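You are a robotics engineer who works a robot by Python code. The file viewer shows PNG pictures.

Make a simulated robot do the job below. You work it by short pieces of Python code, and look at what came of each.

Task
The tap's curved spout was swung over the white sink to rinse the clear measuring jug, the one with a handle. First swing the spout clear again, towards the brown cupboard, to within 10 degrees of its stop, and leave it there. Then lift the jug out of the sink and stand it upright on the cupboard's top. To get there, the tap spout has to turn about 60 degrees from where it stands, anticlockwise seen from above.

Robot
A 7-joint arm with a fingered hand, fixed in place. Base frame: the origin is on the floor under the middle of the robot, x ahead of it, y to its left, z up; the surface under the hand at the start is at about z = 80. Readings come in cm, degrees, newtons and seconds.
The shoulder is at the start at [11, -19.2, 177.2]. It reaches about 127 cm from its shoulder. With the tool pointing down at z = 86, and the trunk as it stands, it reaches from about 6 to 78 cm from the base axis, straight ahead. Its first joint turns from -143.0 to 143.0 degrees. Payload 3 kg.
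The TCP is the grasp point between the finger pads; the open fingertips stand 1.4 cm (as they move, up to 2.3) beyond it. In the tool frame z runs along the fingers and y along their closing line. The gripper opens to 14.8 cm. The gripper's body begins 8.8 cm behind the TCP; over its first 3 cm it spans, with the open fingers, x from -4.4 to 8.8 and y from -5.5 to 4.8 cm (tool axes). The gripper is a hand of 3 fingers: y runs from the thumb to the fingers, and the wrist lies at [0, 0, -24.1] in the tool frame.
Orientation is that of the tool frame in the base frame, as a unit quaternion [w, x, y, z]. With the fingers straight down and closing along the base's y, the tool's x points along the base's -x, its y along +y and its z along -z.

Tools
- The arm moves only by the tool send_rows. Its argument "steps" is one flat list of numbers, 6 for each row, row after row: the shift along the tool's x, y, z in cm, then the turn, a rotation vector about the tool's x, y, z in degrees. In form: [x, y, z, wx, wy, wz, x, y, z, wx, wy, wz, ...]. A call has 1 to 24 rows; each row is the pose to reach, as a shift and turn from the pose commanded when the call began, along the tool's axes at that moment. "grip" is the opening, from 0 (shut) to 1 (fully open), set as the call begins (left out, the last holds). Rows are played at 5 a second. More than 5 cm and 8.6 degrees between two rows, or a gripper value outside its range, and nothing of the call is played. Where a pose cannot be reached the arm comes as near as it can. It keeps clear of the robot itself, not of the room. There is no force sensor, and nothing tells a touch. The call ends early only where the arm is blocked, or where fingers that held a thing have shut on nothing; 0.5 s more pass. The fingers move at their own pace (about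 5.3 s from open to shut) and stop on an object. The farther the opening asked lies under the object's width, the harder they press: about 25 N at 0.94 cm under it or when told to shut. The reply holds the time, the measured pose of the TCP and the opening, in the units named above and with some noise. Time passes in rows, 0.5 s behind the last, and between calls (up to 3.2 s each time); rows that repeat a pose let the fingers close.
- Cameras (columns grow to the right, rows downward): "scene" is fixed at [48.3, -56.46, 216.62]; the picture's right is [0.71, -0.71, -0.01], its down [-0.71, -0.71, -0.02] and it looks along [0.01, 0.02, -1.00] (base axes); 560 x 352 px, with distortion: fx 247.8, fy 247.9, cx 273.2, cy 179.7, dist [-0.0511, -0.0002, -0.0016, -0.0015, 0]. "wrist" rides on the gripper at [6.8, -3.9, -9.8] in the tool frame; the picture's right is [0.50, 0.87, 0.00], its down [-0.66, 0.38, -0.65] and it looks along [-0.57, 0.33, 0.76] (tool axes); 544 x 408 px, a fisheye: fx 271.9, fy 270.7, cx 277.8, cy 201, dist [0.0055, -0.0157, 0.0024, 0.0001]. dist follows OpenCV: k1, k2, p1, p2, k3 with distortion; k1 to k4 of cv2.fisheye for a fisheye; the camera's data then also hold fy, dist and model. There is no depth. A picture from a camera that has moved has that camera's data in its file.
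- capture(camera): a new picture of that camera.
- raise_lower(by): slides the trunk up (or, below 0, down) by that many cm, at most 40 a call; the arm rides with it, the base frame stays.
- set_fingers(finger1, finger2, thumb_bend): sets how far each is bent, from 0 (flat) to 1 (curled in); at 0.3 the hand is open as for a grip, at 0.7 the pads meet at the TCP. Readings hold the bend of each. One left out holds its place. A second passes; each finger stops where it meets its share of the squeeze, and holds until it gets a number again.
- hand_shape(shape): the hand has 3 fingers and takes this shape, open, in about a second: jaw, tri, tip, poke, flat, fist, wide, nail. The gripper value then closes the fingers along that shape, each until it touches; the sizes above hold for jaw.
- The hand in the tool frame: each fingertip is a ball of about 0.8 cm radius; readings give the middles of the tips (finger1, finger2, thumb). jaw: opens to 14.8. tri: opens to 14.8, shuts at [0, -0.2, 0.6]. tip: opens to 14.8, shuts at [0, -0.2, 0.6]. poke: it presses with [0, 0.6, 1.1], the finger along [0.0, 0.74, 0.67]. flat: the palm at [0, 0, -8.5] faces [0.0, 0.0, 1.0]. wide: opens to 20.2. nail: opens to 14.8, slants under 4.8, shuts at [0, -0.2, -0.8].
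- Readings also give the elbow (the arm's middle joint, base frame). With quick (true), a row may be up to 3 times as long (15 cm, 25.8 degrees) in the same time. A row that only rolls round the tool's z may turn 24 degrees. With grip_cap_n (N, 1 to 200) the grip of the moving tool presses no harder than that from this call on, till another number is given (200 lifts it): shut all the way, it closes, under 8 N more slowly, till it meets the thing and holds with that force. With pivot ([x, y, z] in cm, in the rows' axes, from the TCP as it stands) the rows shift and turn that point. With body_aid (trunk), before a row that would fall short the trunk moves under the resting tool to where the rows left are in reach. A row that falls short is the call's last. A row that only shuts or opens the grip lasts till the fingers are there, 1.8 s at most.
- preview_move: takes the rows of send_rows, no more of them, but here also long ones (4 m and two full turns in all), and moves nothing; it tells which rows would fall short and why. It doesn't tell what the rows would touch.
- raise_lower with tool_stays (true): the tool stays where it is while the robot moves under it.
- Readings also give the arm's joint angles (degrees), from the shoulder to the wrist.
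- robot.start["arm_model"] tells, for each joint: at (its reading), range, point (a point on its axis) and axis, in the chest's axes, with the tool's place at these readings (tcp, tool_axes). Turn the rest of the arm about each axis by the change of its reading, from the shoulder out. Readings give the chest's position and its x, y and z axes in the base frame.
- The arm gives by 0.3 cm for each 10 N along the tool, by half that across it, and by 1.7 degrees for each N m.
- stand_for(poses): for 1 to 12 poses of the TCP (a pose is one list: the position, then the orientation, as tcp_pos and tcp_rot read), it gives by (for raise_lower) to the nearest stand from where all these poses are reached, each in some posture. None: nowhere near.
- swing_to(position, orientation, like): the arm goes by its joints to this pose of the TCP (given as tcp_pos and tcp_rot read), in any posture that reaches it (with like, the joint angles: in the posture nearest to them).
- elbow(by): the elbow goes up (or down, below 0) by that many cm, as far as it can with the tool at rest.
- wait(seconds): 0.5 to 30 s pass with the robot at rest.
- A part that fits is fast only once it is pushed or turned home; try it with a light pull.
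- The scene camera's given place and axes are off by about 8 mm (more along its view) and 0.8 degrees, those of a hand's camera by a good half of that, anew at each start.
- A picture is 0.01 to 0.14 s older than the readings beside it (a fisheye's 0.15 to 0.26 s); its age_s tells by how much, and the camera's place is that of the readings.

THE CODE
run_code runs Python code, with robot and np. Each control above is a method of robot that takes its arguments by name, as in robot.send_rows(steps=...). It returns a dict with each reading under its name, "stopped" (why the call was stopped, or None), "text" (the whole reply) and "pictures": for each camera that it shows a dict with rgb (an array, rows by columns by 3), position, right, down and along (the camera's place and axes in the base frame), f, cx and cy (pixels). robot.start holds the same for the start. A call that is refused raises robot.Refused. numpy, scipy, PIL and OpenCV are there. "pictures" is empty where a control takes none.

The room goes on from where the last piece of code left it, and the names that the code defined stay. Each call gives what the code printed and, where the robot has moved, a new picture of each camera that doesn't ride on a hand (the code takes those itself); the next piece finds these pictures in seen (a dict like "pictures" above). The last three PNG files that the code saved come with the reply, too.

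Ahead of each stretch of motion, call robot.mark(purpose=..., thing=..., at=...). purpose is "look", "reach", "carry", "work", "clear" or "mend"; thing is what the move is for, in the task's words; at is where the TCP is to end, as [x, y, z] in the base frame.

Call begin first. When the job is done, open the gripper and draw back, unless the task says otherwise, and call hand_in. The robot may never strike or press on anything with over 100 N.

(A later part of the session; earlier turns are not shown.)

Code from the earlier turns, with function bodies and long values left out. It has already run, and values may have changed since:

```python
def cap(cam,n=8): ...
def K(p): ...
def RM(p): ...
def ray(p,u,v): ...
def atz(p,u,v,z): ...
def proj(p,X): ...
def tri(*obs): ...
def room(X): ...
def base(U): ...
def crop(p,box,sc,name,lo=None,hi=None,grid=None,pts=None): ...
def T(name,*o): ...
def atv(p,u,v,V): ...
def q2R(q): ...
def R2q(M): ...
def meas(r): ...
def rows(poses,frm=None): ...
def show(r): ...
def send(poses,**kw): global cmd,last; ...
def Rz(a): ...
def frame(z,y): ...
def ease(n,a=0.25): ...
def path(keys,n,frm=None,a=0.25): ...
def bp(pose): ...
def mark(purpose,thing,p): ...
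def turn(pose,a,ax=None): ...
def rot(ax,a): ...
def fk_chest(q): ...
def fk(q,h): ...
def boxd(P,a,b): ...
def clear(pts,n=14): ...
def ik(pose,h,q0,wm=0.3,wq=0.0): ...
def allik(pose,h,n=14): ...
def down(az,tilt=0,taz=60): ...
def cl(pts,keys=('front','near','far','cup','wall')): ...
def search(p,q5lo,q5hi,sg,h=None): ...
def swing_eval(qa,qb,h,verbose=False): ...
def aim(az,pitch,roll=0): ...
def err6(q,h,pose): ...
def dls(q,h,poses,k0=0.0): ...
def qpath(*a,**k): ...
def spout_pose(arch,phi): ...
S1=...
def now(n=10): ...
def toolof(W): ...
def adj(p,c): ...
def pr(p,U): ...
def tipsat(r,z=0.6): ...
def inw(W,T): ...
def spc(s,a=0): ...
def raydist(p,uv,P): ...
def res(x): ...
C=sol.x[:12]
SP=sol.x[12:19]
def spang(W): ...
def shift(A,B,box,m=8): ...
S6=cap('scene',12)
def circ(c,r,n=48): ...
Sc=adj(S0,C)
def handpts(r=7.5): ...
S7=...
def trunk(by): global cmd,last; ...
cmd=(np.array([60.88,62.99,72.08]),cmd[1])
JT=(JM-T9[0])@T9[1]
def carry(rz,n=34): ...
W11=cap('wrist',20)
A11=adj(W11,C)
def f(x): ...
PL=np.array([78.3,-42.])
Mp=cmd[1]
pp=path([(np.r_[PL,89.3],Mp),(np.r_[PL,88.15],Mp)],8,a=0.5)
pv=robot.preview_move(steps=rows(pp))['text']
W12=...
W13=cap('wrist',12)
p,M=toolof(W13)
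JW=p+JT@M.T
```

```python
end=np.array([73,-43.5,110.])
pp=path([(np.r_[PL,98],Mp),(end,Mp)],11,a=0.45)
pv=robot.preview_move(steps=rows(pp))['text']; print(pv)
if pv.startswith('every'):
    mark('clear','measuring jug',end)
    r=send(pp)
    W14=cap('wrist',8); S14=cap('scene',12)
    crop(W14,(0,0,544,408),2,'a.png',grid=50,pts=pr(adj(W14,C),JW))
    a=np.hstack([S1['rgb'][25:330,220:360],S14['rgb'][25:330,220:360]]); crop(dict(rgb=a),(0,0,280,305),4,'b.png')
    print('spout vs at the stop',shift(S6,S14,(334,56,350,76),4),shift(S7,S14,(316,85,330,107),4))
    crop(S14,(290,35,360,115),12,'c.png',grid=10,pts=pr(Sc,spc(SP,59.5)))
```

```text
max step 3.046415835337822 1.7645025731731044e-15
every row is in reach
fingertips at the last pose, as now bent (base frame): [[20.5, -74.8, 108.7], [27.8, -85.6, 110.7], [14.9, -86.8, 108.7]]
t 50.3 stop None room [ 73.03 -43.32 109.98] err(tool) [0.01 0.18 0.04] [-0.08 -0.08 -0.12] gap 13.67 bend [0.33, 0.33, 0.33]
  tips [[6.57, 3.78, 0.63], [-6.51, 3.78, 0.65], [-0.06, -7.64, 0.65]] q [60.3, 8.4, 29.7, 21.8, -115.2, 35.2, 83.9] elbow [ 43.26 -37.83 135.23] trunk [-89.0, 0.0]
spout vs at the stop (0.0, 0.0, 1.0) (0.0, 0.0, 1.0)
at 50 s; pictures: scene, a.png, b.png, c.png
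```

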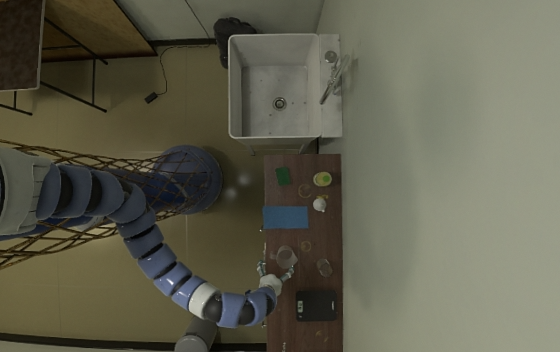

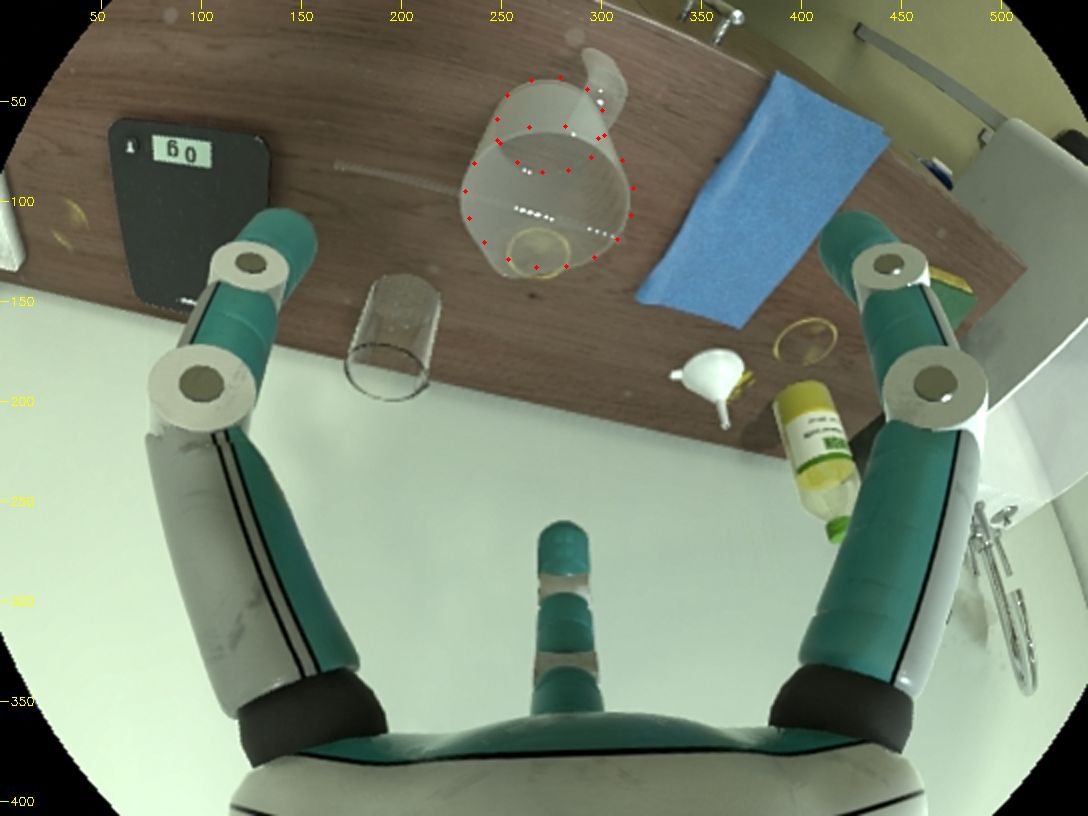

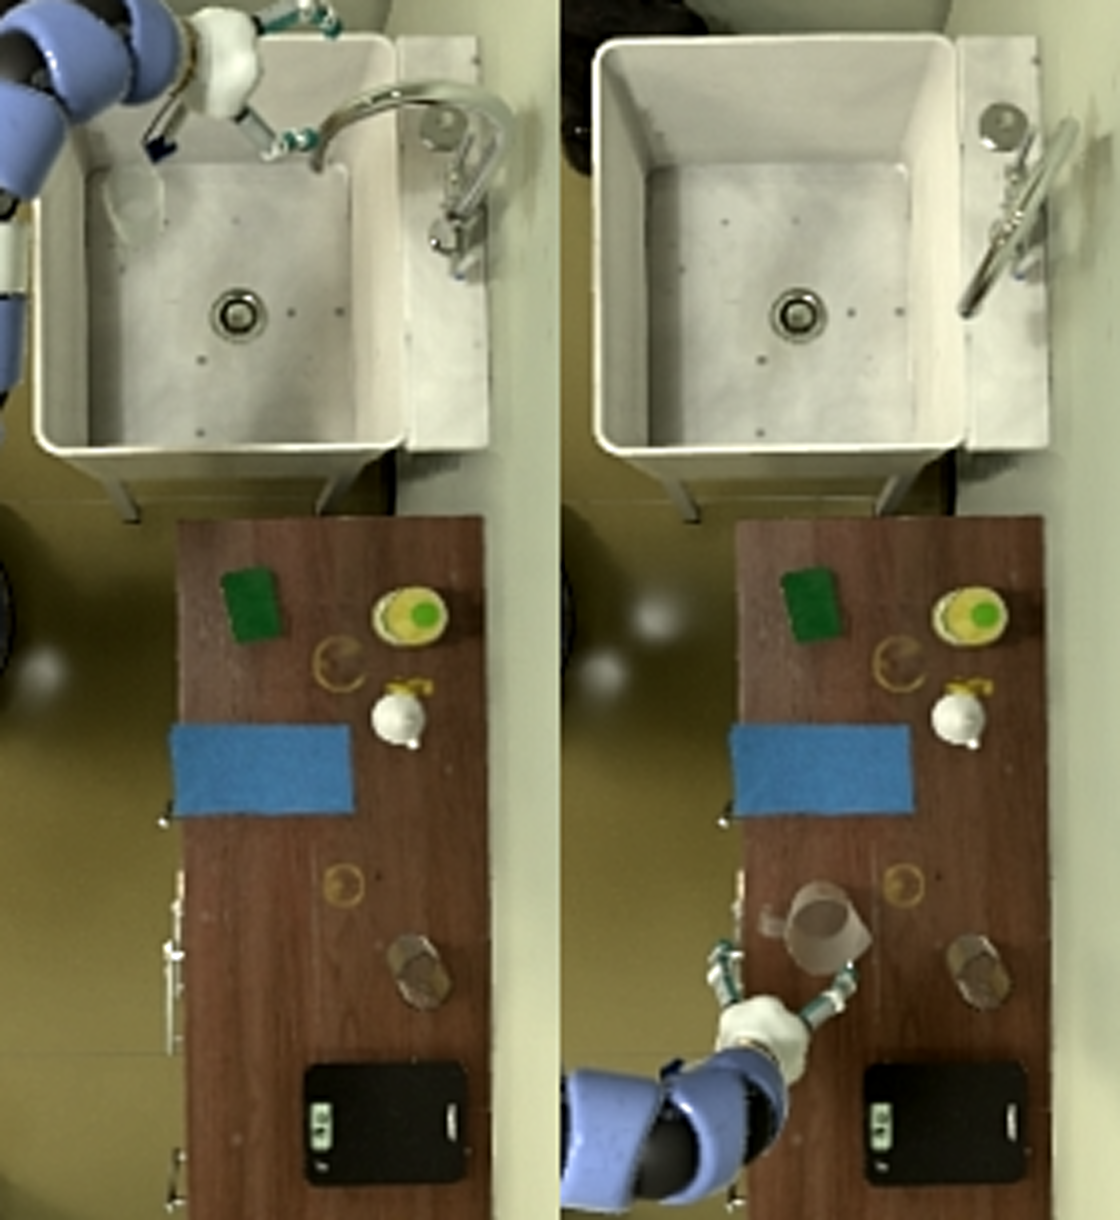

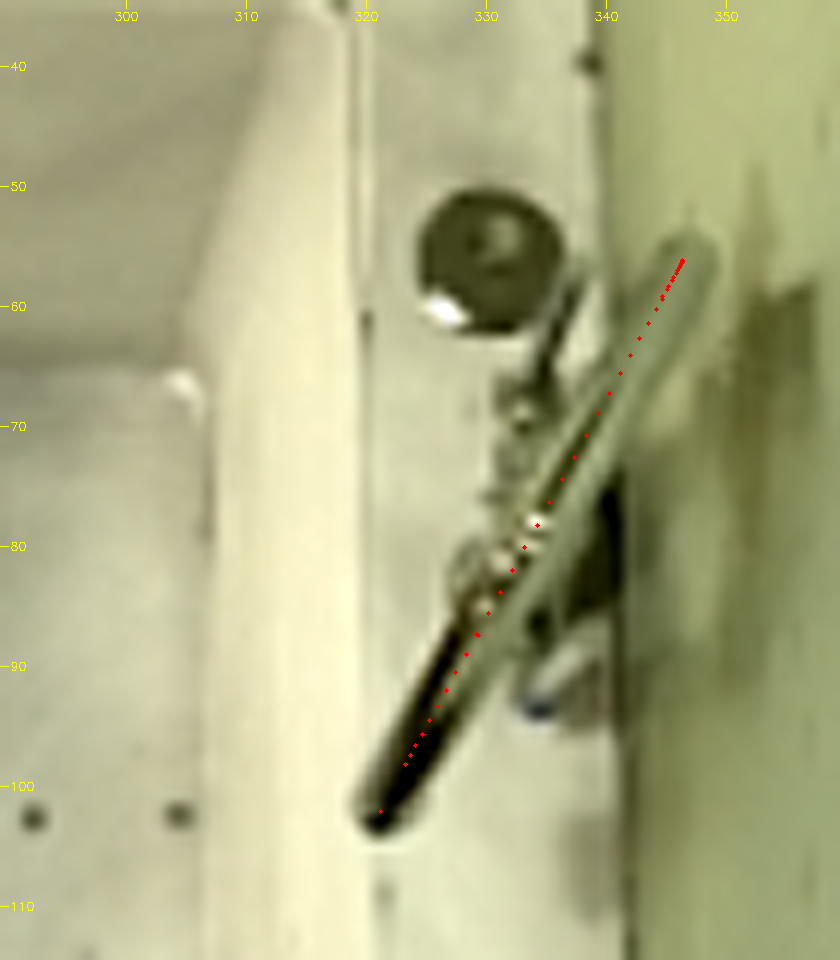

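Request:
hand_in()

```text
Handed in.
```

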